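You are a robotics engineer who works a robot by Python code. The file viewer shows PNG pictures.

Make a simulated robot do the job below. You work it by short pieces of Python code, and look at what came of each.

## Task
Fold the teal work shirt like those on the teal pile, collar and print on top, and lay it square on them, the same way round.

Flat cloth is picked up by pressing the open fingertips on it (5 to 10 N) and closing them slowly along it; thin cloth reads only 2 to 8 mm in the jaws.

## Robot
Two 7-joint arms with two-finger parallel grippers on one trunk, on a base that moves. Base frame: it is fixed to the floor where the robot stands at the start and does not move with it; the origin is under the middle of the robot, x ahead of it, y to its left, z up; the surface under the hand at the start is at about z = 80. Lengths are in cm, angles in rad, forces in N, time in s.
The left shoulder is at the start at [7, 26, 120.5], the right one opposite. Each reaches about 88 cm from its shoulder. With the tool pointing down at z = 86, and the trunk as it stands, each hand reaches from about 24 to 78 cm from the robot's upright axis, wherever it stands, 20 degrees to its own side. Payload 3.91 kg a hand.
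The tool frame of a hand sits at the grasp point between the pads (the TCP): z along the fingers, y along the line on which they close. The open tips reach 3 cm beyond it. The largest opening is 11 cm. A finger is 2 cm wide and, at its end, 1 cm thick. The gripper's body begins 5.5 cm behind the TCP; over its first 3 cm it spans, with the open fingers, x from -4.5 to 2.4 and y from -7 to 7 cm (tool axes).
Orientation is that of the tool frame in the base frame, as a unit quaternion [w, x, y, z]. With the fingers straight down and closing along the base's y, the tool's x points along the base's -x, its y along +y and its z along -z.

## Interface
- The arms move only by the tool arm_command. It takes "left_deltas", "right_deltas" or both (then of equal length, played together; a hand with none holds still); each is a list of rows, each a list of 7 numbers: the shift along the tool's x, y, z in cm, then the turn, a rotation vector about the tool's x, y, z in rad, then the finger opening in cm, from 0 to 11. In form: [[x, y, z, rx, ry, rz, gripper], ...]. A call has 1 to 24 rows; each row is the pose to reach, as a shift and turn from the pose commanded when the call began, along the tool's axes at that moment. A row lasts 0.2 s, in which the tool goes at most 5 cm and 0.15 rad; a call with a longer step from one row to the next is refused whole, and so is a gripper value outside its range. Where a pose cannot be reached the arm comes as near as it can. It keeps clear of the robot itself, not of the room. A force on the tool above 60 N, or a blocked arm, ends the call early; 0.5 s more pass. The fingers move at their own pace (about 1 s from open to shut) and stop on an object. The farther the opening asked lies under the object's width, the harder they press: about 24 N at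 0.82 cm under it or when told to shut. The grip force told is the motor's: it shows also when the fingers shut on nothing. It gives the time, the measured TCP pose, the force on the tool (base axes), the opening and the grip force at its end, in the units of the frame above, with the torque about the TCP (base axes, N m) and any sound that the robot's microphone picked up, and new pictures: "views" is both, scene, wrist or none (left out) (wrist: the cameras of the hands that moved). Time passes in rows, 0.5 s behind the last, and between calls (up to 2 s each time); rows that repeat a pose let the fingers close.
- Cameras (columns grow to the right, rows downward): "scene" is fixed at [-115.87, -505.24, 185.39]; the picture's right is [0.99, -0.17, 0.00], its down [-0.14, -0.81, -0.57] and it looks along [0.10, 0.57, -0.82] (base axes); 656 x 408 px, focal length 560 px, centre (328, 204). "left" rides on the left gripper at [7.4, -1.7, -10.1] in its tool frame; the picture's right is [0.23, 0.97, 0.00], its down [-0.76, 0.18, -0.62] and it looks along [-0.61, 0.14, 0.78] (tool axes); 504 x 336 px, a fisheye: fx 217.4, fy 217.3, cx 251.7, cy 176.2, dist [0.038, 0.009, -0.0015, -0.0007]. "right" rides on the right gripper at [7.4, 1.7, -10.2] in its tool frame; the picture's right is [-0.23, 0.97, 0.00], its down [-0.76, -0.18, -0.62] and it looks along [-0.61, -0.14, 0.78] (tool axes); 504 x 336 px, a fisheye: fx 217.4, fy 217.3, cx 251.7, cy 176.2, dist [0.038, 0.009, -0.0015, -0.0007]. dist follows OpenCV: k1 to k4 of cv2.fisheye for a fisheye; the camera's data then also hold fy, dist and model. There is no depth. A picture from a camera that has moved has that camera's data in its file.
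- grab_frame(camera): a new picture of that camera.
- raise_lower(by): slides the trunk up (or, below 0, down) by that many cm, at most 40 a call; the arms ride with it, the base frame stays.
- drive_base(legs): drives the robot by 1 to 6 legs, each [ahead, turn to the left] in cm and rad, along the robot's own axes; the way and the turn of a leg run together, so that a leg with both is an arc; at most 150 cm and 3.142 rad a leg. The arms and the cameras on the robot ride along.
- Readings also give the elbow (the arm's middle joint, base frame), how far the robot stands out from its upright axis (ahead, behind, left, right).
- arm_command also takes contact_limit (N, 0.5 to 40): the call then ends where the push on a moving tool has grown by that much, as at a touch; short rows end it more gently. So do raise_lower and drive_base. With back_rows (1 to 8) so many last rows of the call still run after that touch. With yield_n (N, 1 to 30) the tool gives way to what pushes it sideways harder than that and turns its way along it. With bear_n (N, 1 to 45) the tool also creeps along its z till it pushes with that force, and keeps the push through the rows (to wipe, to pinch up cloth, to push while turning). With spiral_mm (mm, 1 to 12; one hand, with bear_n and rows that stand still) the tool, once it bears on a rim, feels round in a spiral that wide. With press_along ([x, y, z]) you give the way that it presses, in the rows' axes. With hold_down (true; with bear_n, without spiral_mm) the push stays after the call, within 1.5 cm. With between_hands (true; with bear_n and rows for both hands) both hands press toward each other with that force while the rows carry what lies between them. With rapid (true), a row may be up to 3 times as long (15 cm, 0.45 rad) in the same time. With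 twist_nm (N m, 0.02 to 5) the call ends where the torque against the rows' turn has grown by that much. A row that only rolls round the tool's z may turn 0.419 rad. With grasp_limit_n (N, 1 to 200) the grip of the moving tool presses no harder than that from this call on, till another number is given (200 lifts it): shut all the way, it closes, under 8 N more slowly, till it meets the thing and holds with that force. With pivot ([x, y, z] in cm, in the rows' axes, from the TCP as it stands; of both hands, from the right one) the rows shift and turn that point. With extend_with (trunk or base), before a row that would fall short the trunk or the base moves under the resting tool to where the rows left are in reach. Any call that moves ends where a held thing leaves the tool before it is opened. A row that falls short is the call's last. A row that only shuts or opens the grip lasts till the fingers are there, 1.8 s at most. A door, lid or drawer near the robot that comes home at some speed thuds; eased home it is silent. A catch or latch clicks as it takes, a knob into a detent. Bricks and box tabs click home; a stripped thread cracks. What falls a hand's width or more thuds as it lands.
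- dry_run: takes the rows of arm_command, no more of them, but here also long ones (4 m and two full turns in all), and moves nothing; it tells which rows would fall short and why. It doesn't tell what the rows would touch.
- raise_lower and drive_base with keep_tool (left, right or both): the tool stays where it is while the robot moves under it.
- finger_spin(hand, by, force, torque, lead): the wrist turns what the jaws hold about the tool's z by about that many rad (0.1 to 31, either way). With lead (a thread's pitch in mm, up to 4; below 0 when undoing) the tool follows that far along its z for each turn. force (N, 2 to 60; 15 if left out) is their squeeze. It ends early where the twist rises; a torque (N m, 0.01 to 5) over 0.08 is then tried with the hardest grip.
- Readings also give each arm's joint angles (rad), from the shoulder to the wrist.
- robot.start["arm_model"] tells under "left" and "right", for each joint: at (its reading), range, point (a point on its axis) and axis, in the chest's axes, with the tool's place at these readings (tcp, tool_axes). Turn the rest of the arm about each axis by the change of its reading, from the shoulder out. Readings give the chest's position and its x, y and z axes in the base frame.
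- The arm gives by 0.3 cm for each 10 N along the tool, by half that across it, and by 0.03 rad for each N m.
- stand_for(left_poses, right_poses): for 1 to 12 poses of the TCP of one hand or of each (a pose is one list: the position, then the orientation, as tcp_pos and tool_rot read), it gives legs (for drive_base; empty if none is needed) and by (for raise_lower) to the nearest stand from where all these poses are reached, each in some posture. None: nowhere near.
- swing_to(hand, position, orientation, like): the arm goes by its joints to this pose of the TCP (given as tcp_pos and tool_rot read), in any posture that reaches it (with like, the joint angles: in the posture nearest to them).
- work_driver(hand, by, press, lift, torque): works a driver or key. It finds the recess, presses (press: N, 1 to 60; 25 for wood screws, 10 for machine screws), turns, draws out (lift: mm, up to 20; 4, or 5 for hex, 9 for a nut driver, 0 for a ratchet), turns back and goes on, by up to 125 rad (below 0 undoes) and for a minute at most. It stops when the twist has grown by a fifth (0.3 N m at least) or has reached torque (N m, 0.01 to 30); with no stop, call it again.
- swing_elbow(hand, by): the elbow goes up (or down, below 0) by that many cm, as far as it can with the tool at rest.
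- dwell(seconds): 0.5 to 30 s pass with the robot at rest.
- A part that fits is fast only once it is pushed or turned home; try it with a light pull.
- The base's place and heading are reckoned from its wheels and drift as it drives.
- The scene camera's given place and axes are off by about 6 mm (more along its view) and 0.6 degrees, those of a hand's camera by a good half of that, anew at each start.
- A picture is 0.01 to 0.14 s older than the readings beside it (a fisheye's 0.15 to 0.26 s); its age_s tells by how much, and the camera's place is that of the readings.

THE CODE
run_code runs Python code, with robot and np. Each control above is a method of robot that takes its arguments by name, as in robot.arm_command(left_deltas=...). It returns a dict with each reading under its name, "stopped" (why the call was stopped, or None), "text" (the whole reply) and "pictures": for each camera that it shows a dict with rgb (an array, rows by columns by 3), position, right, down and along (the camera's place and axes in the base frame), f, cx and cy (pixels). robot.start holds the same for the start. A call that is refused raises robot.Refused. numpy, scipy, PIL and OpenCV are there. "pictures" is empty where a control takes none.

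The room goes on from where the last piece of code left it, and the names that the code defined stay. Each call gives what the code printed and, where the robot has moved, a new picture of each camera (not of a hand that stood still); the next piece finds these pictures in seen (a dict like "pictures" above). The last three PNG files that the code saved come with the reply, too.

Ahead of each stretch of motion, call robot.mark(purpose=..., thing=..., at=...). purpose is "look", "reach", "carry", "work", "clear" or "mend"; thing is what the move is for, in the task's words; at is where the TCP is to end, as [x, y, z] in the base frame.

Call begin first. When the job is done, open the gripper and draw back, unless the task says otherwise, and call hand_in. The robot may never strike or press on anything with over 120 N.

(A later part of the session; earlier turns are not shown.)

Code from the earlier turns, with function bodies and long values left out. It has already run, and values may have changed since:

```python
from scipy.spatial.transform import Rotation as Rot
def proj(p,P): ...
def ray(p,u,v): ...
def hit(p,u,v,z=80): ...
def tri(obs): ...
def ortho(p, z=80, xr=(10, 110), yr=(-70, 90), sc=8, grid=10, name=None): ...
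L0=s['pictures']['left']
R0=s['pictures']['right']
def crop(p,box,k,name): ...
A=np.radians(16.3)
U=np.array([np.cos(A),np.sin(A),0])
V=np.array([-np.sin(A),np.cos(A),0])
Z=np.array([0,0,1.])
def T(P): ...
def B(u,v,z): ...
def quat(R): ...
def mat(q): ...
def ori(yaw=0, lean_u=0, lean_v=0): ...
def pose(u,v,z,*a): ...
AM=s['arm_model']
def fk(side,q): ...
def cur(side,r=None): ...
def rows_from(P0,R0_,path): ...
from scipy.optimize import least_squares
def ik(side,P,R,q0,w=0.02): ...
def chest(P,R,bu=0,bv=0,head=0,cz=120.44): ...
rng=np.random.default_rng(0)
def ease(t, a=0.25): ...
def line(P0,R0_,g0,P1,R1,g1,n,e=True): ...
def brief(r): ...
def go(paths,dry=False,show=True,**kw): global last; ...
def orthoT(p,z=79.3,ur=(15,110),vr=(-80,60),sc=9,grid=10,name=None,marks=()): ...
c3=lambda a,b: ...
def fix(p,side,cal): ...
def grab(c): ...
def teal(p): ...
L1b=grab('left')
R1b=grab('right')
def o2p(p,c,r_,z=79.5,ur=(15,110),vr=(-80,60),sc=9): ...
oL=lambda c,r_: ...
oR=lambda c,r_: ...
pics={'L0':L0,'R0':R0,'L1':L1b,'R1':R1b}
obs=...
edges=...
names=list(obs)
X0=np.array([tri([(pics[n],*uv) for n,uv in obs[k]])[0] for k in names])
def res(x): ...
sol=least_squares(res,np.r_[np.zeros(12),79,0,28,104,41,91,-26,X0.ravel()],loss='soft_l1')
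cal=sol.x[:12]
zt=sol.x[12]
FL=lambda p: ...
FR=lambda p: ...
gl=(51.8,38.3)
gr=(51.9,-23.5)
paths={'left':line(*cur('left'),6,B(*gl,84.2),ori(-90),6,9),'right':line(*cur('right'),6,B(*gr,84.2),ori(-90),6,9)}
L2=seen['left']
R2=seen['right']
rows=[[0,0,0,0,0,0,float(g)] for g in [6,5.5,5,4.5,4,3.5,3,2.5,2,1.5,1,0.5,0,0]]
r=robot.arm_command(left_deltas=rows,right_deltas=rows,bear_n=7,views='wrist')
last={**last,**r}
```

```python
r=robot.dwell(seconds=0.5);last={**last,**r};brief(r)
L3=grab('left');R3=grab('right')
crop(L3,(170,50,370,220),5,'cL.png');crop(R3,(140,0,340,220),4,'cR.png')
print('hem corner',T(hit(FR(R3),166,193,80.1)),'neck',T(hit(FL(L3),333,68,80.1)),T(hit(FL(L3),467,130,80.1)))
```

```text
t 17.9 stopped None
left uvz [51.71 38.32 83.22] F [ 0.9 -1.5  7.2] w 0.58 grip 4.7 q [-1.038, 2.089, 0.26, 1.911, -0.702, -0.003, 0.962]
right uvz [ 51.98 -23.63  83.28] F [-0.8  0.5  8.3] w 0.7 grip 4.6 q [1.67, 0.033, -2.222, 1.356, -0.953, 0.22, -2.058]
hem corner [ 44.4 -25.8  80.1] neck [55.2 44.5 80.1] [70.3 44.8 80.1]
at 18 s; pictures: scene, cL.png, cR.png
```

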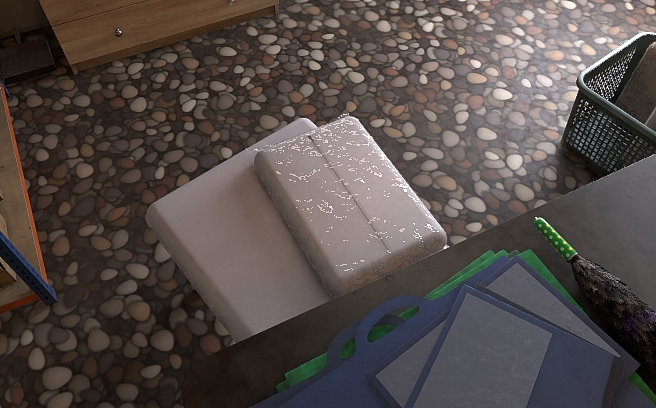

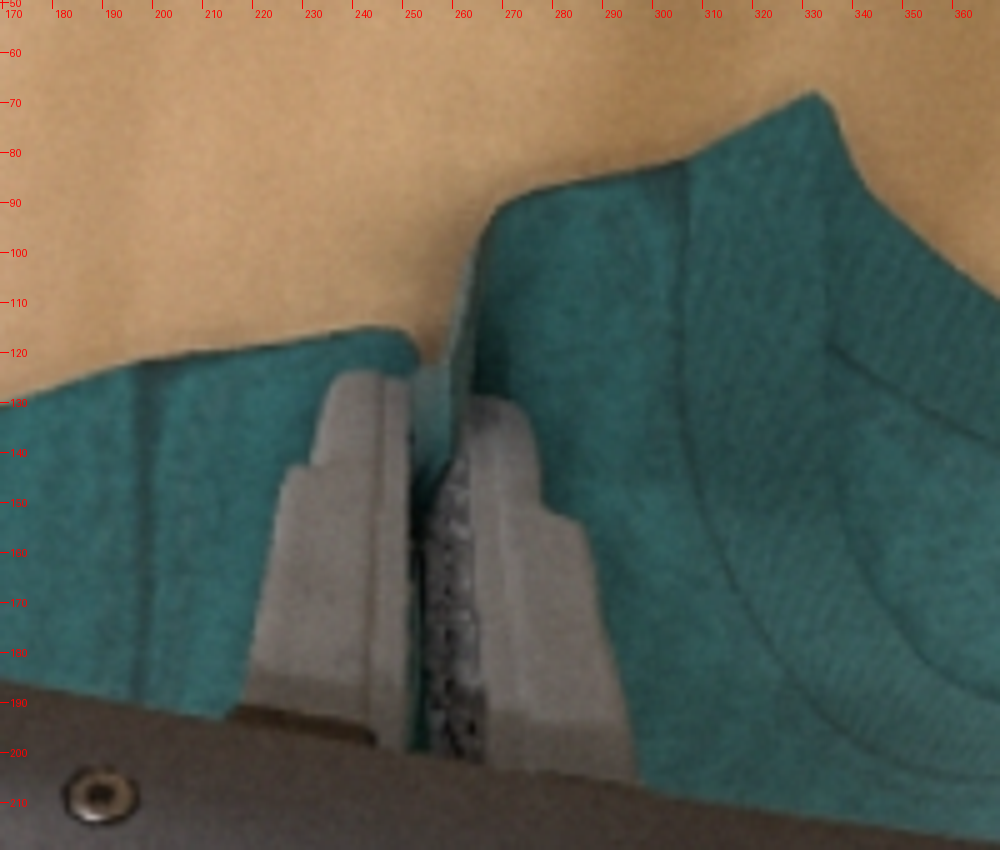

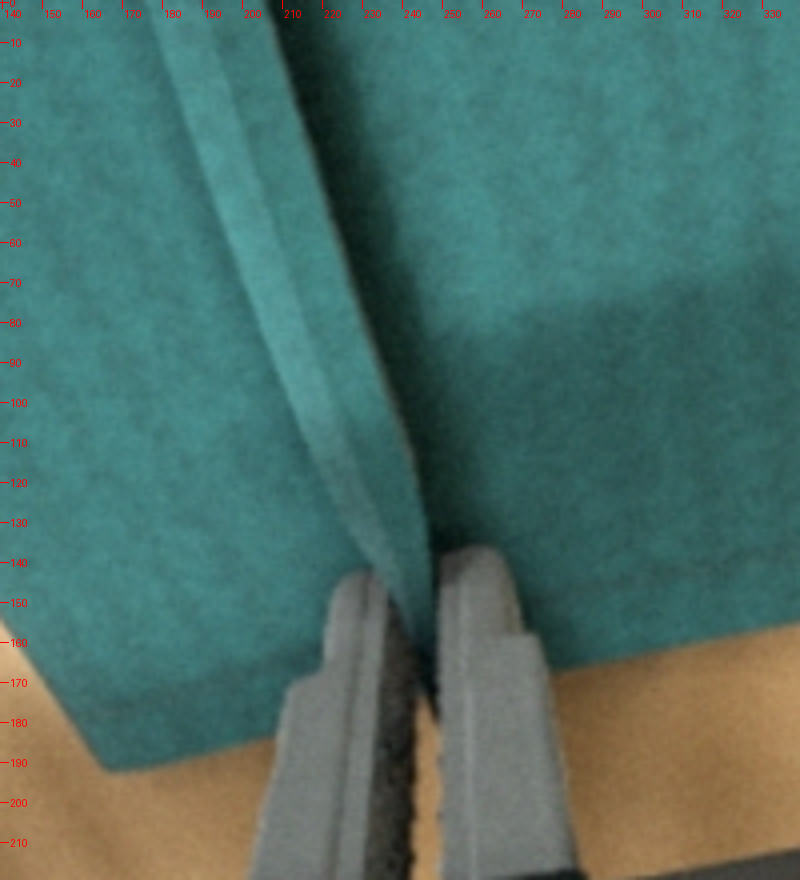

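```python
rows=[[0,0,0,0,0,0,0]]*2
r=robot.arm_command(left_deltas=rows,right_deltas=rows,views='none');last={**last,**r};brief(r);print(r['text'])
```

```text
t 18.4 stopped None
left uvz [51.72 38.33 83.22] F [ 0.9 -1.5  7. ] w 0.58 grip 5.5 q [-1.038, 2.089, 0.26, 1.911, -0.702, -0.003, 0.962]
right uvz [ 51.98 -23.63  83.28] F [-0.8  0.4  8.5] w 0.7 grip 4.7 q [1.67, 0.033, -2.222, 1.356, -0.955, 0.22, -2.058]
time_s: 18.4
left_tcp_pos: [38.88, 51.3, 83.22]
left_tool_rot: [0.003, 0.602, 0.799, 0.001]
left_ft_force: [1.3, -1.2, 7.0]
left_mean force: [1.32, -1.2, 7.08]
left_wrist_torque: [-0.05, -0.04, 0.0]
left_width: 0.58
left_grip_force: 5.5
left_joint angles: [-1.038, 2.089, 0.26, 1.911, -0.702, -0.003, 0.962]
left_elbow: [25.3, 58.5, 127.6]
right_tcp_pos: [56.52, -8.09, 83.28]
right_tool_rot: [0.004, 0.602, 0.798, 0.001]
right_ft_force: [-0.9, 0.2, 8.5]
right_mean force: [-1.0, 0.32, 8.43]
right_wrist_torque: [-0.04, 0.05, -0.01]
right_width: 0.7
right_grip_force: 4.7
right_joint angles: [1.67, 0.033, -2.222, 1.356, -0.955, 0.22, -2.058]
right_elbow: [44.9, -24.8, 122.2]
left joints allow a turn about the tool's z of: [4.189, -2.094]
right joints allow a turn about the tool's z of: [5.236, -1.047]
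trunk travel left (down, up): [-71.5, 22.5]
robot x, y, heading: [0.03, -0.16, -0.0]
stands out: [62.0, 28.0, 67.0, 33.0]
chest position: [-0.12, -0.05, 120.3]
chest axes: [[1.0, -0.0001, 0.0011], [0.0001, 1.0, 0.0005], [-0.0011, -0.0005, 1.0]]
at 18 s; pictures: scene
```

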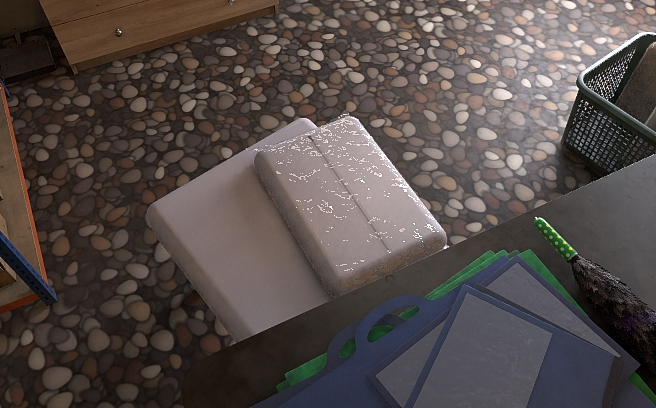

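```python
def tip_path(pts,n,e=True,a=0.25):
    # pts: rows of (u,v,z_tip,yaw,lean_u,lean_v,grip); even pace along the polyline, corners smoothed
    pts=np.array(pts,float);d=np.r_[0,np.cumsum(np.linalg.norm(np.diff(pts[:,:3],axis=0),axis=1)+np.abs(np.diff(pts[:,3:6],axis=0)).max(1)*0.05+1e-6)]
    o=[]
    for i in range(1,n+1):
        t=(ease(i/n,a) if e else i/n)*d[-1];x=[np.interp(t,d,pts[:,j]) for j in range(7)]
        o.append(tip_pose(*x))
    return o
def tip_pose(u,v,z,yaw,lu,lv,g):
    R=ori(yaw,lu,lv);return (B(u,v,z)-3*R[:,2],R,float(g))
def tip(sd):
    P,R=cur(sd);X=P+3*R[:,2];return np.array([X@U,X@V,X[2]])
robot.mark(purpose='work',thing='teal work shirt: fold the near side and sleeve under',at=[float(x) for x in B(37.5,38.6,83.5)])
def prof(n,f): return [f(ease(i/n)) for i in range(1,n+1)]
tl,tr=tip('left'),tip('right')
def lift(t0,dv):
    return prof(14,lambda t:tip_pose(t0[0]+(65-t0[0])*t**1.6,t0[1]+dv*min(1,2*t),t0[2]+(105.3-t0[2])*t,-90,0,0,0))
paths={'left':lift(tl,0.25),'right':lift(tr,-0.25)}
for k in paths: paths[k]+= [paths[k][-1]]
r=go(paths,views='wrist')
```

```text
t 21.9 stopped None
left uvz [ 64.1   38.52 106.54] F [ 0.  -1.  -0.4] w 0.54 grip 4.0 q [-0.679, 2.379, 0.248, 1.499, -1.011, 0.642, 0.789]
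right uvz [ 62.95 -23.92 105.26] F [-0.2  1.1 -0.3] w 0.38 grip 24.3 q [1.939, -0.286, -2.562, 0.653, -1.073, 1.066, -2.391]
at 22 s; pictures: scene, right, left
```

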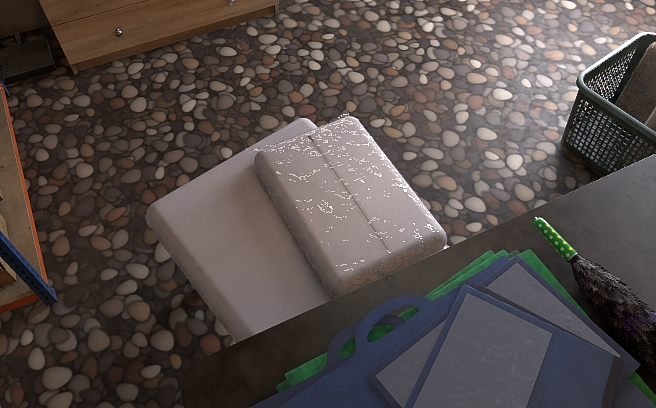

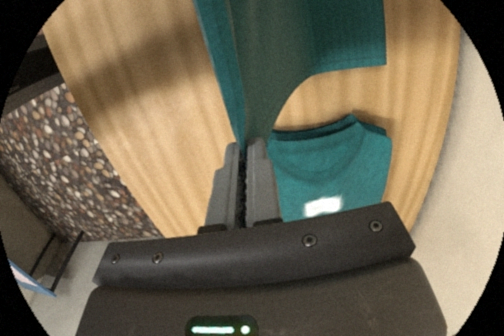

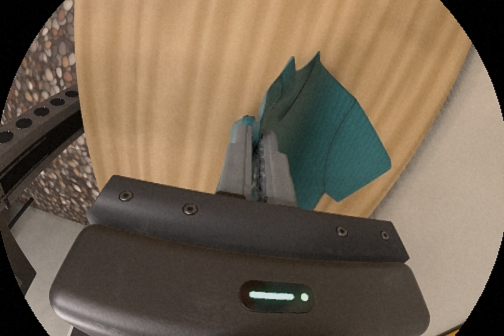

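```python
print(r['text'])
for sd in('left','right'):
    print(sd,tip(sd),np.degrees(Rot.from_matrix(cur(sd)[1]@ori(-90).T).as_rotvec()))
r=robot.dwell(seconds=0.5);last={**last,**r};brief(r)
L4=grab('left');R4=grab('right')
crop(L4,(170,30,410,220),5,'cL.png');crop(R4,(160,0,400,200),5,'cR.png')
```

```text
time_s: 21.9
left_tcp_pos: [50.71, 54.96, 106.54]
left_tool_rot: [-0.004, 0.598, 0.802, -0.003]
left_ft_force: [0.3, -1.0, -0.4]
left_wrist_torque: [0.01, -0.01, 0.0]
left_width: 0.54
left_grip_force: 4.0
left_joint angles: [-0.679, 2.379, 0.248, 1.499, -1.011, 0.642, 0.789]
left_elbow: [26.9, 51.6, 140.1]
right_tcp_pos: [67.13, -5.29, 105.26]
right_tool_rot: [-0.002, 0.599, 0.801, -0.002]
right_ft_force: [-0.5, 1.0, -0.3]
right_wrist_torque: [0.0, -0.05, 0.01]
right_width: 0.38
right_grip_force: 24.3
right_joint angles: [1.939, -0.286, -2.562, 0.653, -1.073, 1.066, -2.391]
right_elbow: [41.4, -13.7, 130.8]
right hand out of reach, approached as far as the arm can: row 12 (row 12: joint 3 at its end (1 is at the shoulder); short by 1.6 cm and 0.0 rad)
left joints allow a turn about the tool's z of: [4.014, -2.269]
right joints allow a turn about the tool's z of: [5.585, -0.698]
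trunk travel left (down, up): [-71.5, 22.5]
robot x, y, heading: [0.03, -0.16, -0.0]
stands out: [73.0, 28.0, 64.0, 33.0]
chest position: [0.03, 0.03, 120.29]
chest axes: [[1.0, 0.0, -0.0002], [0.0, 1.0, -0.0002], [0.0002, 0.0002, 1.0]]
left [ 64.06836342  38.52662584 103.54014988] [-1.98894660e-04  5.72722231e-01  2.80929606e-01]
right [ 62.93020418 -23.91613851 102.26004798] [-0.0459387   0.32077516  0.12060039]
t 23.7 stopped None
left uvz [ 64.11  38.53 106.53] F [-0.  -1.1 -0.4] w 0.54 grip 4.6 q [-0.679, 2.377, 0.248, 1.499, -1.011, 0.642, 0.789]
right uvz [ 62.96 -23.89 105.25] F [-0.   1.  -0.5] w 0.38 grip 24.1 q [1.939, -0.286, -2.562, 0.653, -1.073, 1.066, -2.391]
at 24 s; pictures: scene, cL.png, cR.png
```

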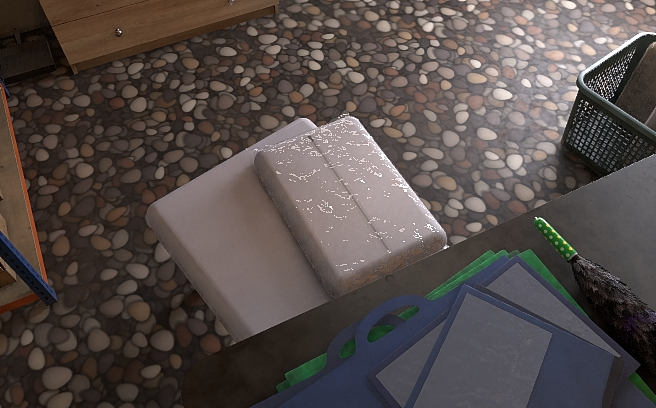

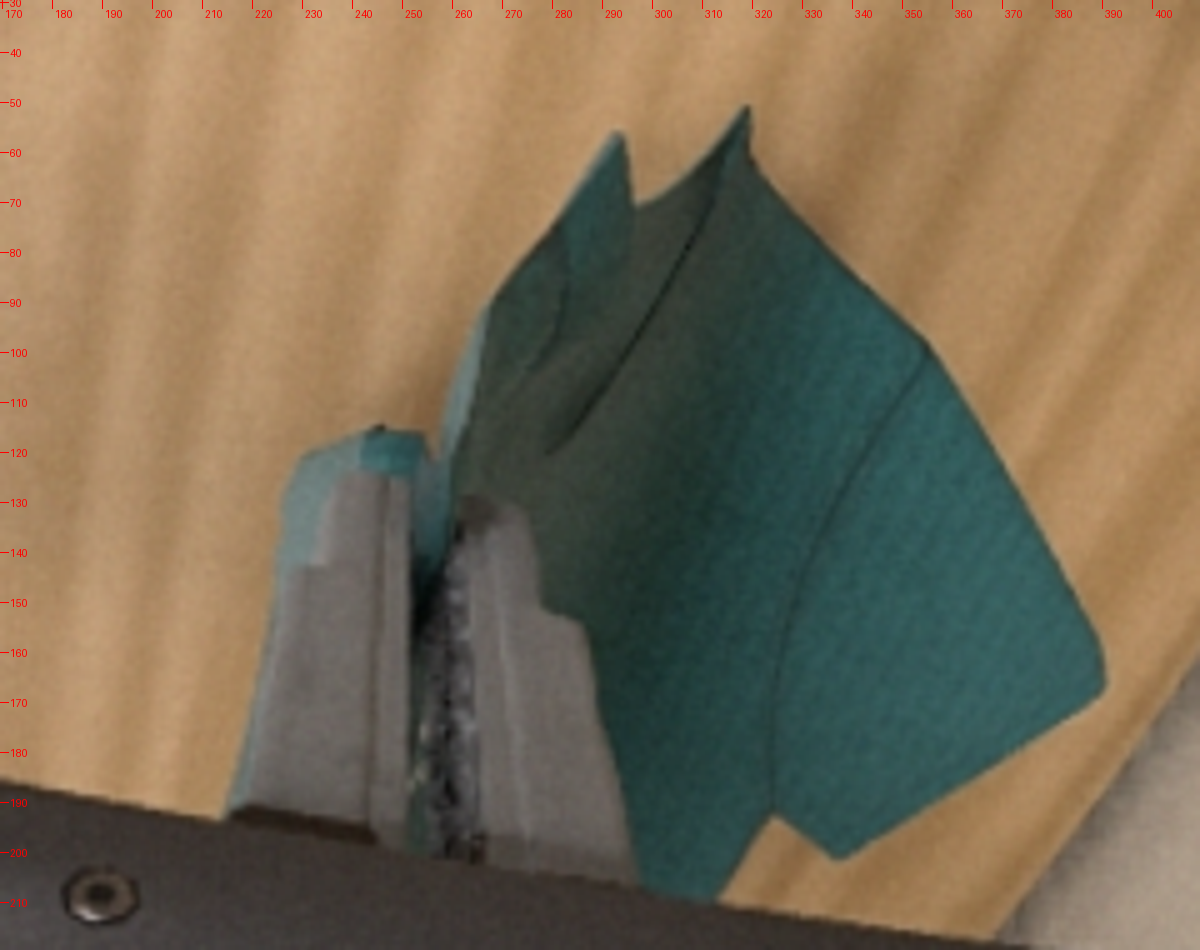

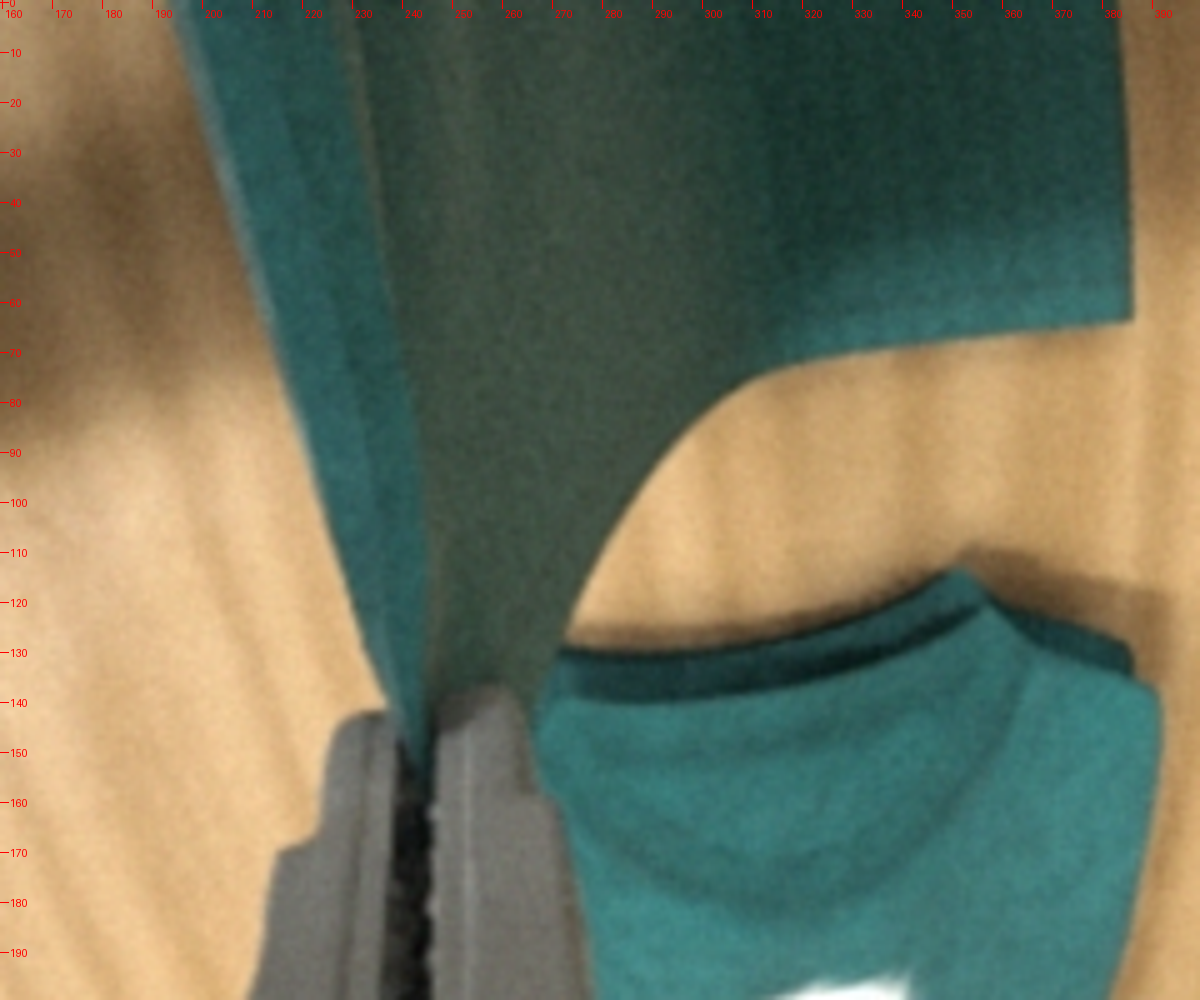

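```python
def spline_path(pts,n,a=0.2,smooth=1.5):
    from scipy.ndimage import gaussian_filter1d
    pts=np.array(pts,float);d=np.r_[0,np.cumsum(np.linalg.norm(np.diff(pts[:,:3],axis=0),axis=1)+np.abs(np.diff(pts[:,3:6],axis=0)).max(1)*0.05+1e-6)]
    ss=np.linspace(0,d[-1],400);X=np.stack([np.interp(ss,d,pts[:,j]) for j in range(7)],1)
    if smooth:
        sg=smooth/d[-1]*400;k=min(399,int(4*sg)+1)
        Xp=np.r_[2*X[0]-X[k:0:-1],X,2*X[-1]-X[-2:-k-2:-1]];X=gaussian_filter1d(Xp,sg,axis=0)[k:k+400]
    X[:,6]=np.clip(X[:,6],0,11);X[np.abs(X[:,6])<1e-3,6]=0
    return [tip_pose(*[np.interp(ease(i/n,a)*d[-1],ss,X[:,j]) for j in range(7)]) for i in range(1,n+1)]
tl,tr=tip('left'),tip('right')
pl=[(*tl,-90,0,0,0),(63.6,38.65,106,-90,8,0,0),(41.5,38.65,83.2,-90,35,0,0),(38.5,38.65,81.5,-90,36,0,0)]
pr=[(*tr,-90,0,0,0),(63.3,-24.05,105,-90,10,0,0),(41.6,-24.05,83.2,-90,35,0,0),(38.6,-24.05,81.5,-90,36,0,0)]
paths={'left':spline_path(pl,23,smooth=.8),'right':spline_path(pr,23,smooth=.8)}
for k in paths: paths[k]+= [paths[k][-1]]
for a,b in zip(paths['left'],paths['right']):print(T(a[0]+3*a[1][:,2]),T(b[0]+3*b[1][:,2]),a[2])
_=go(paths,dry=True)
```

```text
[ 64.   38.6 103.7] [ 63.  -23.9 102.4] 0.0
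[ 63.9  38.6 104.3] [ 63.  -23.9 103. ] 0.0
[ 63.7  38.6 105.2] [ 63.1 -24.  103.9] 0.0
[ 63.   38.6 105.3] [ 62.9 -24.  104.5] 0.0
[ 61.7  38.6 104. ] [ 61.7 -24.  103.4] 0.0
[ 60.2  38.6 102.5] [ 60.2 -24.  101.9] 0.0
[ 58.8  38.6 101.1] [ 58.8 -24.  100.5] 0.0
[57.4 38.6 99.6] [ 57.4 -24.   99. ] 0.0
[55.9 38.6 98.1] [ 55.9 -24.1  97.6] 0.0
[54.5 38.6 96.6] [ 54.5 -24.1  96.2] 0.0
[53.1 38.6 95.1] [ 53.1 -24.1  94.7] 0.0
[51.6 38.6 93.7] [ 51.7 -24.   93.3] 0.0
[50.2 38.6 92.2] [ 50.2 -24.1  91.9] 0.0
[48.8 38.6 90.7] [ 48.8 -24.1  90.4] 0.0
[47.3 38.6 89.2] [ 47.4 -24.   89. ] 0.0
[45.9 38.6 87.7] [ 45.9 -24.1  87.6] 0.0
[44.5 38.6 86.3] [ 44.5 -24.   86.1] 0.0
[43.  38.6 84.8] [ 43.1 -24.1  84.7] 0.0
[41.6 38.6 83.4] [ 41.7 -24.   83.4] 0.0
[40.3 38.6 82.5] [ 40.4 -24.   82.5] 0.0
[39.3 38.6 82. ] [ 39.4 -24.   81.9] 0.0
[38.7 38.6 81.6] [ 38.8 -24.   81.6] 0.0
[38.5 38.6 81.5] [ 38.6 -24.1  81.5] 0.0
[38.5 38.6 81.5] [ 38.6 -24.1  81.5] 0.0
every row is in reach
at 24 s; pictures: scene
```

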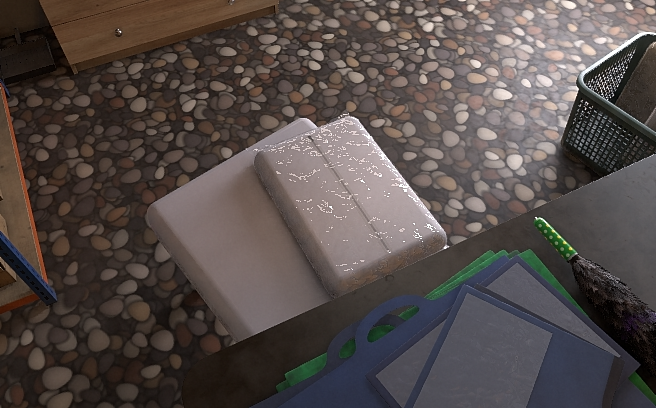

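```python
pl=[(*tl,-90,0,0,0),(63.6,38.65,106,-90,8,0,0),(50,38.65,92,-90,25,0,0)]
pr=[(*tr,-90,0,0,0),(63.3,-24.05,105,-90,10,0,0),(50.1,-24.05,92,-90,25,0,0)]
paths={'left':spline_path(pl,14,smooth=.8),'right':spline_path(pr,14,smooth=.8)}
r=go(paths,views='wrist');print(tip('left'),tip('right'))
L5=r['pictures']['left'];R5=r['pictures']['right']
crop(L5,(150,20,480,230),4,'cL.png');crop(R5,(150,0,480,220),4,'cR.png')
```

```text
t 26.9 stopped None
left uvz [48.73 38.73 94.69] F [ 0.2 -0.5 -0.6] w 0.54 grip 4.2 q [0.047, 1.784, -0.332, 2.382, -0.991, -0.424, 0.984]
right uvz [ 48.87 -24.    94.76] F [0.1 1.4 0.2] w 0.36 grip 23.8 q [1.864, 0.269, -2.047, 1.981, -1.016, -0.319, -1.766]
[49.9866641  38.73729035 91.96639775] [ 50.12904627 -23.99147108  92.03786077]
at 27 s; pictures: scene, right, left, cL.png, cR.png
```

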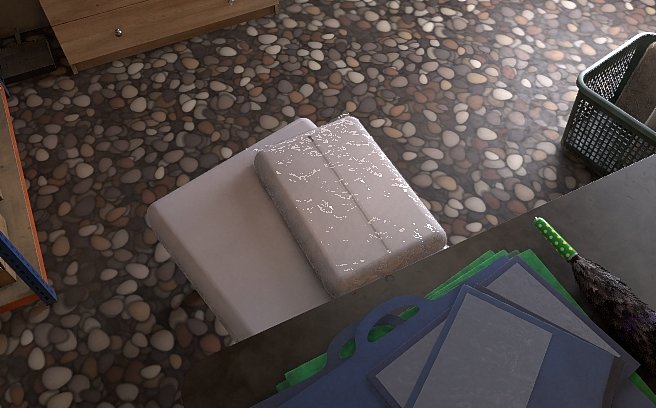

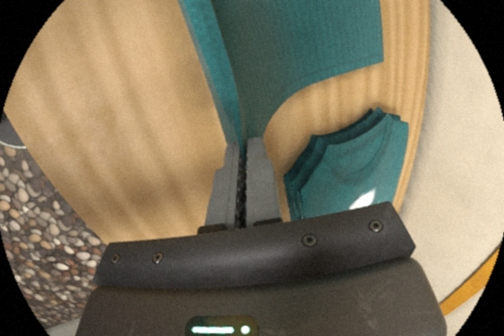

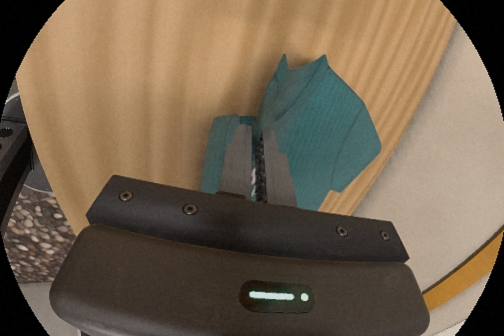

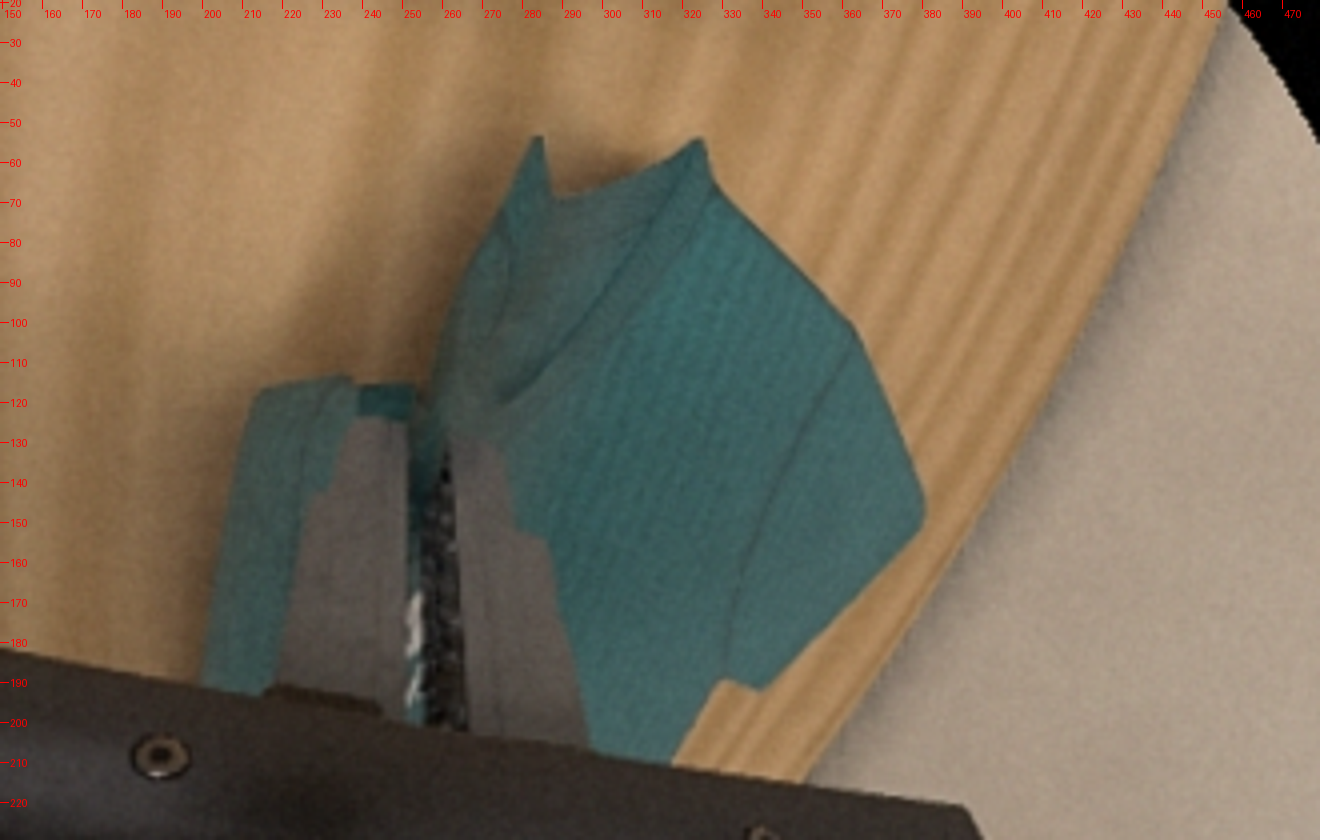

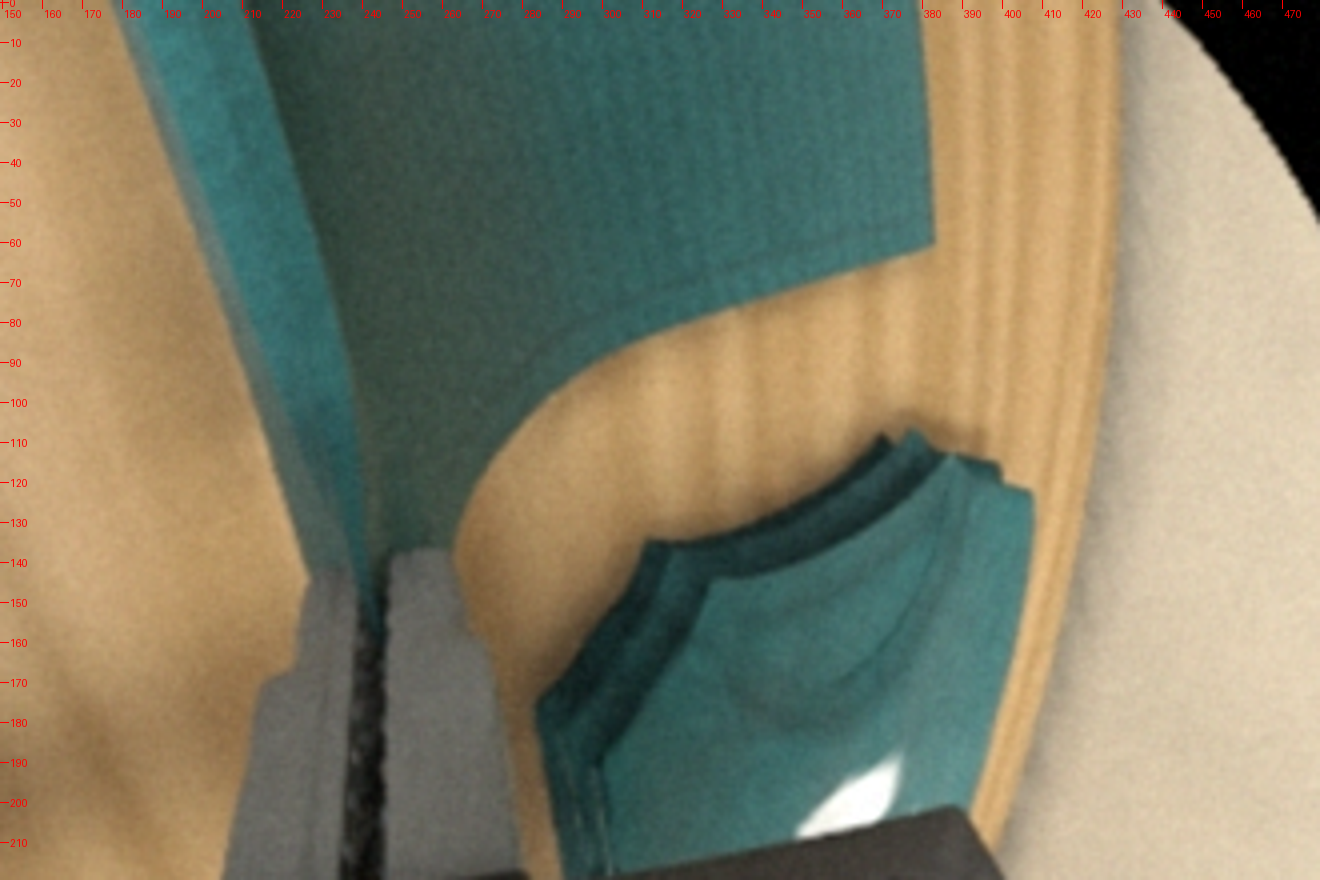

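```python
tl,tr=tip('left'),tip('right')
pl=[(*tl,-90,25,0,0),(46.5,38.7,88,-90,30,0,0),(40.5,38.7,83.3,-90,35,0,0),(37,38.7,81.6,-90,36,0,0)]
pr=[(*tr,-90,25,0,0),(46.6,-24,88,-90,30,0,0),(40.6,-24,83.3,-90,35,0,0),(37.1,-24,81.6,-90,36,0,0)]
paths={'left':spline_path(pl,13,smooth=1),'right':spline_path(pr,13,smooth=1)}
d=go(paths,dry=True)
if 'every row' in d['text']:
    r=go(paths,views='wrist');print(tip('left'),tip('right'))
    L6=r['pictures']['left'];R6=r['pictures']['right']
    crop(L6,(150,20,480,230),4,'cL.png');crop(R6,(150,0,480,220),4,'cR.png')
```

```text
left hand would fall short: row 11, 12, 13 (row 11: joint 3, 4 at its end (1 is at the shoulder); short by 0.6 cm and 0.0 rad; another posture of the arm reaches the last pose; with extend_with the robot looks for a place from which the rows are in reach)
at 28 s; pictures: scene
```

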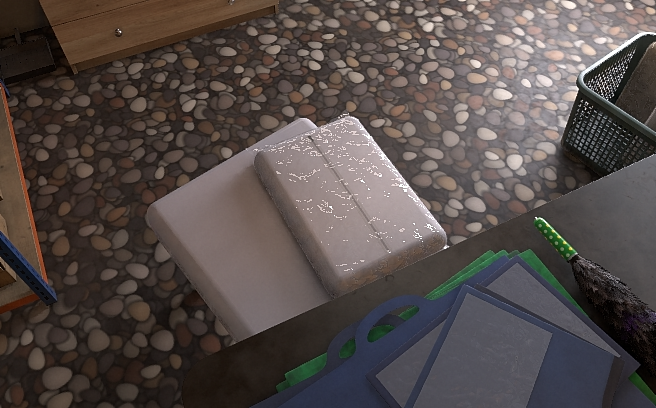

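```python
for ue,tilt in ((38,35),(38.5,35),(38.5,32)):
    pl=[(*tl,-90,25,0,0),(46.5,38.7,88.3,-90,29,0,0),(41.2,38.7,83.4,-90,tilt-1,0,0),(ue,38.7,81.6,-90,tilt,0,0)]
    pr=[(*tr,-90,25,0,0),(46.6,-24,88.3,-90,29,0,0),(41.3,-24,83.4,-90,tilt-1,0,0),(ue+.1,-24,81.6,-90,tilt,0,0)]
    paths={'left':spline_path(pl,13,smooth=1),'right':spline_path(pr,13,smooth=1)}
    d=go(paths,dry=True)
    if 'every row' in d['text']:
        print(ue,tilt)
        r=go(paths,views='wrist');print(tip('left'),tip('right'))
        L6=r['pictures']['left'];R6=r['pictures']['right']
        crop(L6,(150,20,480,230),4,'cL.png');crop(R6,(150,0,480,220),4,'cR.png')
        break
```

```text
every row is in reach
38 35
t 32.1 stopped None
left uvz [36.33 38.59 84.01] F [ 0.2 -0.3 -0.4] w 0.54 grip 4.3 q [1.136, 1.686, -2.569, 2.51, 0.75, -0.86, -0.403]
right uvz [ 36.39 -24.    84.04] F [0.5 0.8 0.6] w 0.36 grip 24.0 q [1.593, 0.122, -2.302, 2.334, -1.227, -1.049, -1.19]
[38.05996976 38.59140375 81.55733892] [ 38.11429787 -24.00383462  81.58692482]
at 32 s; pictures: scene, right, left, cL.png, cR.png
```

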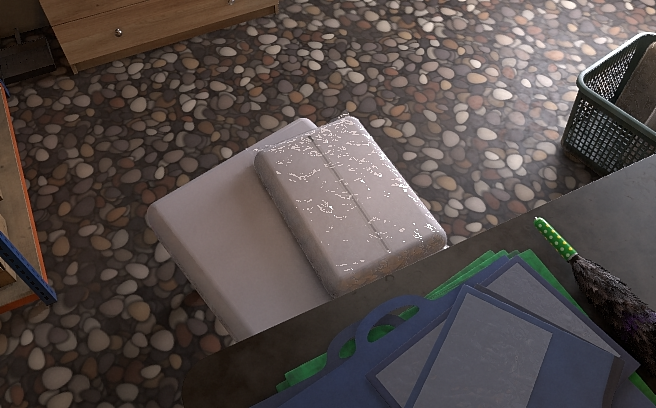

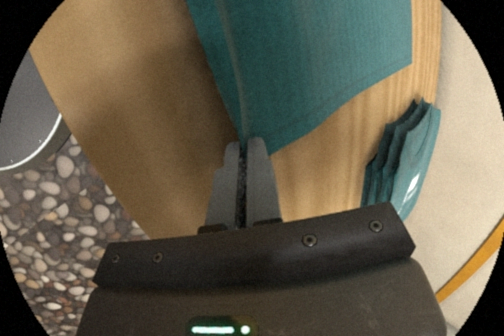

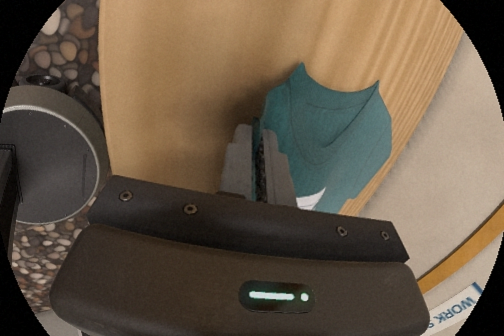

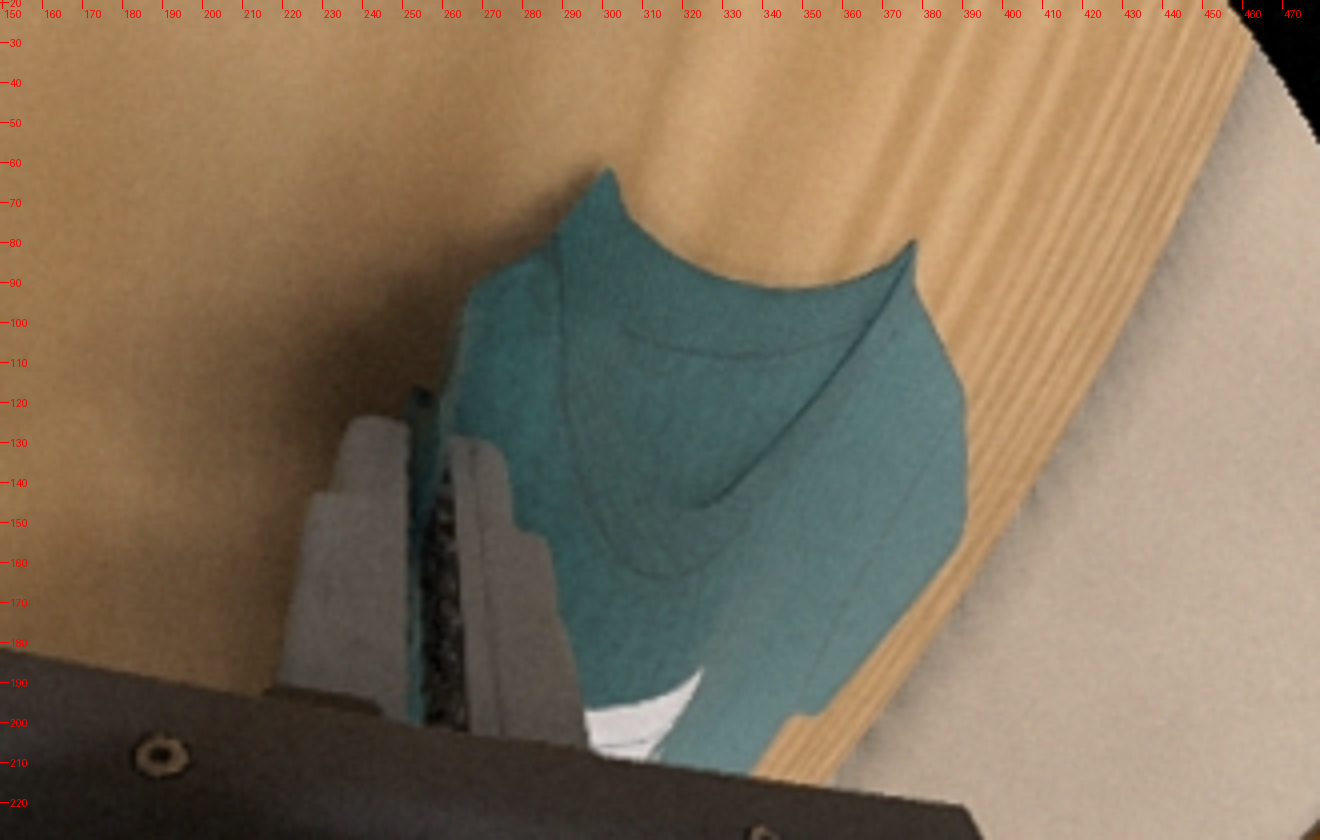

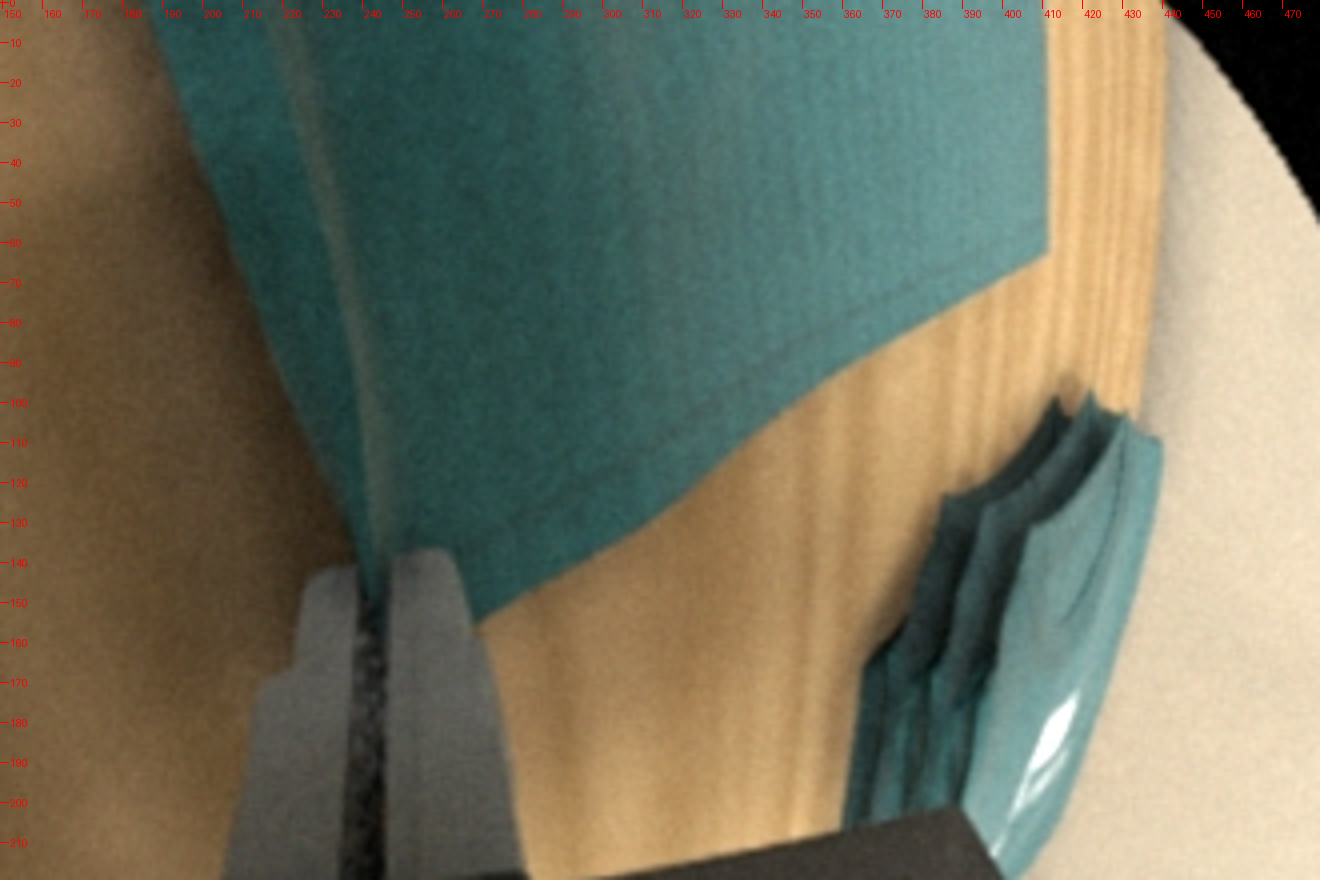

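```python
def basepose():
    x,y,h=last['robot x, y, heading'];return np.array([x,y,0.]),h
def virt(path,bu,bv,head=0,dz=0):
    # the same poses, as the robot would have them from another stand
    b0,h0=basepose();Rr=Rot.from_rotvec(Z*(h0-(A+np.radians(head)))).as_matrix()
    return [(b0+Rr@(P-B(bu,bv,dz)),Rr@R,g) for P,R,g in path]
def rel(v): return [tip_pose(38.3,v,81.9,-90,35,0,2.5),tip_pose(37.2,v,84,-90,30,0,2.5),tip_pose(37,v,86.5,-90,20,0,3)]
def far(v): return [tip_pose(*x) for x in [(63.5,v,102,-90,0,0,6),(63.5,v,90,-90,0,0,6),(63.5,v,80.2,-90,0,0,6),(60,v,91,-90,-5,0,0),(51,v,100,-90,-12,0,0),(40,v,104,-90,-20,0,0),(50,v,93,-90,-30,0,0),(62,v,81.6,-90,-35,0,0),(64.5,v,85.5,-90,-30,0,3)]]
for bu,bv in ((6,-.8),(9,-1.3),(12,-1.7),(15,-2)):
    print(bu);go({'left':rel(38.6)+virt(far(38.5),bu,bv),'right':rel(-24)+virt(far(-23.5),bu,bv)},dry=True)
for uu,vv in ((100,0),(115,0),(130,0),(95,-55),(110,-55)):
    r=robot.stand_for(left_poses=[pose(uu,vv+25,83,-90)],right_poses=[pose(uu,vv-25,83,-90)]);print(uu,vv,r.get('text'))
```

```text
6
left hand would fall short: row 2, 3, 4, 6, 7, 11, 12 (row 2: joint 3, 4 at its end (1 is at the shoulder); short by 2.2 cm and 0.07 rad; the last pose is in reach with the trunk moved by 5.0 cm; with extend_with the robot looks for a place from which the rows are in reach)
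right hand would fall short: row 11, 12 (row 11: joint 3, 5 at its end (1 is at the shoulder); short by 4.3 cm and 0.035 rad; the last pose is in reach with the trunk moved by 5.0 cm; with extend_with the robot looks for a place from which the rows are in reach)
9
left hand would fall short: row 2, 3, 4, 6, 7, 11, 12 (row 2: joint 3, 4 at its end (1 is at the shoulder); short by 2.2 cm and 0.07 rad; the last pose is in reach with the trunk moved by 5.0 cm; with extend_with the robot looks for a place from which the rows are in reach)
right hand would fall short: row 11, 12 (row 11: joint 3 at its end (1 is at the shoulder); short by 1.2 cm and 0.017 rad; the last pose is in reach with the trunk moved by 10.0 cm; with extend_with the robot looks for a place from which the rows are in reach)
12
left hand would fall short: row 2, 3, 4, 6, 11, 12 (row 2: joint 3, 4 at its end (1 is at the shoulder); short by 2.2 cm and 0.07 rad; another posture of the arm reaches the last pose; with extend_with the robot looks for a place from which the rows are in reach)
15
left hand would fall short: row 2, 3, 4, 5 (row 2: joint 3, 4 at its end (1 is at the shoulder); short by 2.2 cm and 0.07 rad; another posture of the arm reaches the last pose; with extend_with the robot looks for a place from which the rows are in reach)
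right hand would fall short: row 9 (row 9: joint 3, 4 at its end (1 is at the shoulder); short by 2.8 cm and 0.035 rad; another posture of the arm reaches the last pose; with extend_with the robot looks for a place from which the rows are in reach)
100 0 legs: [[0.0, 0.244], [30.92, 0.0], [0.0, 0.017]]
by: -20.0
115 0 legs: None
by: None
130 0 legs: None
by: None
95 -55 legs: [[0.0, -0.695], [58.58, 0.0], [0.0, 0.956]]
by: -20.0
110 -55 legs: None
by: None
at 32 s; pictures: scene
```

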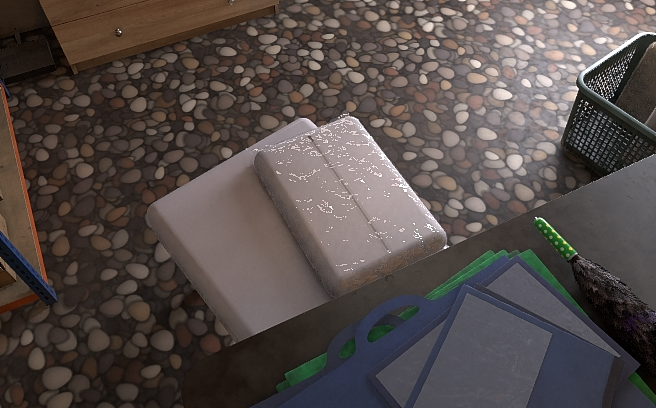

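```python
print(last['left_elbow'],last['right_elbow'],last['chest position'])
def rel2(v,sg,k): return [tip_pose(38.3,v,81.9,-90,35,0,2.5),tip_pose(37.5,v+sg*2*k,82.9,-90,33,0,2.5),tip_pose(36.8,v+sg*4*k,84,-90,30,0,2.5),tip_pose(36.8,v+sg*6*k,86.5,-90,22,0,3),tip_pose(39,v+sg*7*k,92,-90,10,0,4)]
for k in (1,1.5):
  for bu,bv in ((12,-1.7),(15,-2)):
    print(k,bu);go({'left':rel2(38.6,1,k)+virt(far(38.5),bu,bv),'right':rel2(-24,-1,k)+virt(far(-23.5),bu,bv)},dry=True)
lo,hi=np.array(AM['left']['range']).T
for tp in ((38,38.6,81.6,-90,35,0,0),(36.8,44.6,86.5,-90,22,0,3)):
    P,R,_=tip_pose(*tp);P,R=chest(P,R,0,-.16,-A)
    out=[]
    for i in range(30):
        q,e,mg=ik('left',P,R,rng.uniform(lo,hi))
        if e<.1: out.append((float(round(mg,2)),np.round(q,2).tolist(),np.round(fk('left',q)[2][3],0).tolist()))
    for o in sorted(out,reverse=True)[:10]:print('  ',o)
    print()
```

```text
[3.5, 63.8, 119.2] [44.9, -28.3, 119.2] [0.02, 0.02, 120.44]
1 12
left hand would fall short: row 8, 13, 14 (row 8: joint 1, 2 at its end (1 is at the shoulder); short by 1.9 cm and 0.0 rad; another posture of the arm reaches the last pose; with extend_with the robot looks for a place from which the rows are in reach)
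1 15
left hand would fall short: row 13, 14 (row 13: joint 1, 2 at its end (1 is at the shoulder); short by 9.6 cm and 0.07 rad; another posture of the arm reaches the last pose; with extend_with the robot looks for a place from which the rows are in reach)
right hand would fall short: row 11 (row 11: joint 3, 4 at its end (1 is at the shoulder); short by 2.8 cm and 0.035 rad; another posture of the arm reaches the last pose; with extend_with the robot looks for a place from which the rows are in reach)
1.5 12
left hand would fall short: row 8, 13, 14 (row 8: joint 1, 2 at its end (1 is at the shoulder); short by 1.9 cm and 0.0 rad; another posture of the arm reaches the last pose; with extend_with the robot looks for a place from which the rows are in reach)
1.5 15
left hand would fall short: row 13, 14 (row 13: joint 1, 2 at its end (1 is at the shoulder); short by 9.6 cm and 0.07 rad; another posture of the arm reaches the last pose; with extend_with the robot looks for a place from which the rows are in reach)
right hand would fall short: row 11 (row 11: joint 3, 4 at its end (1 is at the shoulder); short by 2.8 cm and 0.035 rad; another posture of the arm reaches the last pose; with extend_with the robot looks for a place from which the rows are in reach)
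   (0.01, [1.14, 1.7, -2.56, 2.51, 0.71, -0.86, -0.39], [3.0, 64.0, -1.0])
   (0.01, [1.13, 1.7, -2.55, 2.51, 0.72, -0.86, -0.39], [3.0, 64.0, -1.0])
   (0.01, [-1.14, 0.88, 0.6, 2.5, -0.59, -0.87, 0.02], [-13.0, 56.0, -12.0])
   (0.0, [2.97, 1.51, 1.75, 2.51, 0.95, -0.83, -0.45], [7.0, 64.0, -1.0])
   (0.0, [2.97, 1.51, 1.75, 2.51, 0.95, -0.83, -0.45], [7.0, 64.0, -1.0])
   (0.0, [2.97, 1.51, 1.75, 2.51, 0.95, -0.83, -0.45], [7.0, 64.0, -1.0])
   (0.0, [2.97, 1.51, 1.75, 2.51, 0.95, -0.83, -0.45], [7.0, 64.0, -1.0])
   (0.0, [2.97, 1.51, 1.75, 2.51, 0.95, -0.83, -0.45], [7.0, 64.0, -1.0])
   (0.0, [2.97, 1.51, 1.75, 2.51, 0.95, -0.83, -0.45], [7.0, 64.0, -1.0])
   (0.0, [2.11, 2.35, -2.48, 2.51, -0.82, -0.85, 0.09], [-13.0, 54.0, -15.0])

   (0.05, [0.91, 2.01, -1.65, 2.47, -0.54, -0.52, 0.47], [-4.0, 62.0, 8.0])
   (0.05, [0.6, 2.01, -1.52, 2.46, -0.32, -0.53, 0.43], [-0.0, 62.0, 11.0])
   (0.05, [0.32, 2.02, -1.4, 2.46, -0.13, -0.54, 0.39], [3.0, 61.0, 13.0])
   (0.05, [-0.04, 2.06, -1.27, 2.46, 0.15, -0.54, 0.34], [9.0, 61.0, 15.0])
   (0.05, [-0.49, 2.14, -1.16, 2.47, 0.55, -0.52, 0.27], [17.0, 59.0, 15.0])
   (0.04, [2.57, 0.98, 1.99, 2.47, 0.63, -0.52, 0.25], [18.0, 59.0, 15.0])
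   (0.04, [1.34, 2.04, -1.83, 2.48, -0.85, -0.5, 0.52], [-7.0, 61.0, 2.0])
   (0.04, [1.28, 2.03, -1.8, 2.47, -0.8, -0.51, 0.51], [-7.0, 61.0, 3.0])
   (0.04, [1.2, 2.02, -1.77, 2.47, -0.75, -0.51, 0.5], [-6.0, 61.0, 4.0])
   (0.04, [-0.78, 2.22, -1.13, 2.48, 0.84, -0.5, 0.22], [22.0, 58.0, 14.0])
at 32 s; pictures: scene
```

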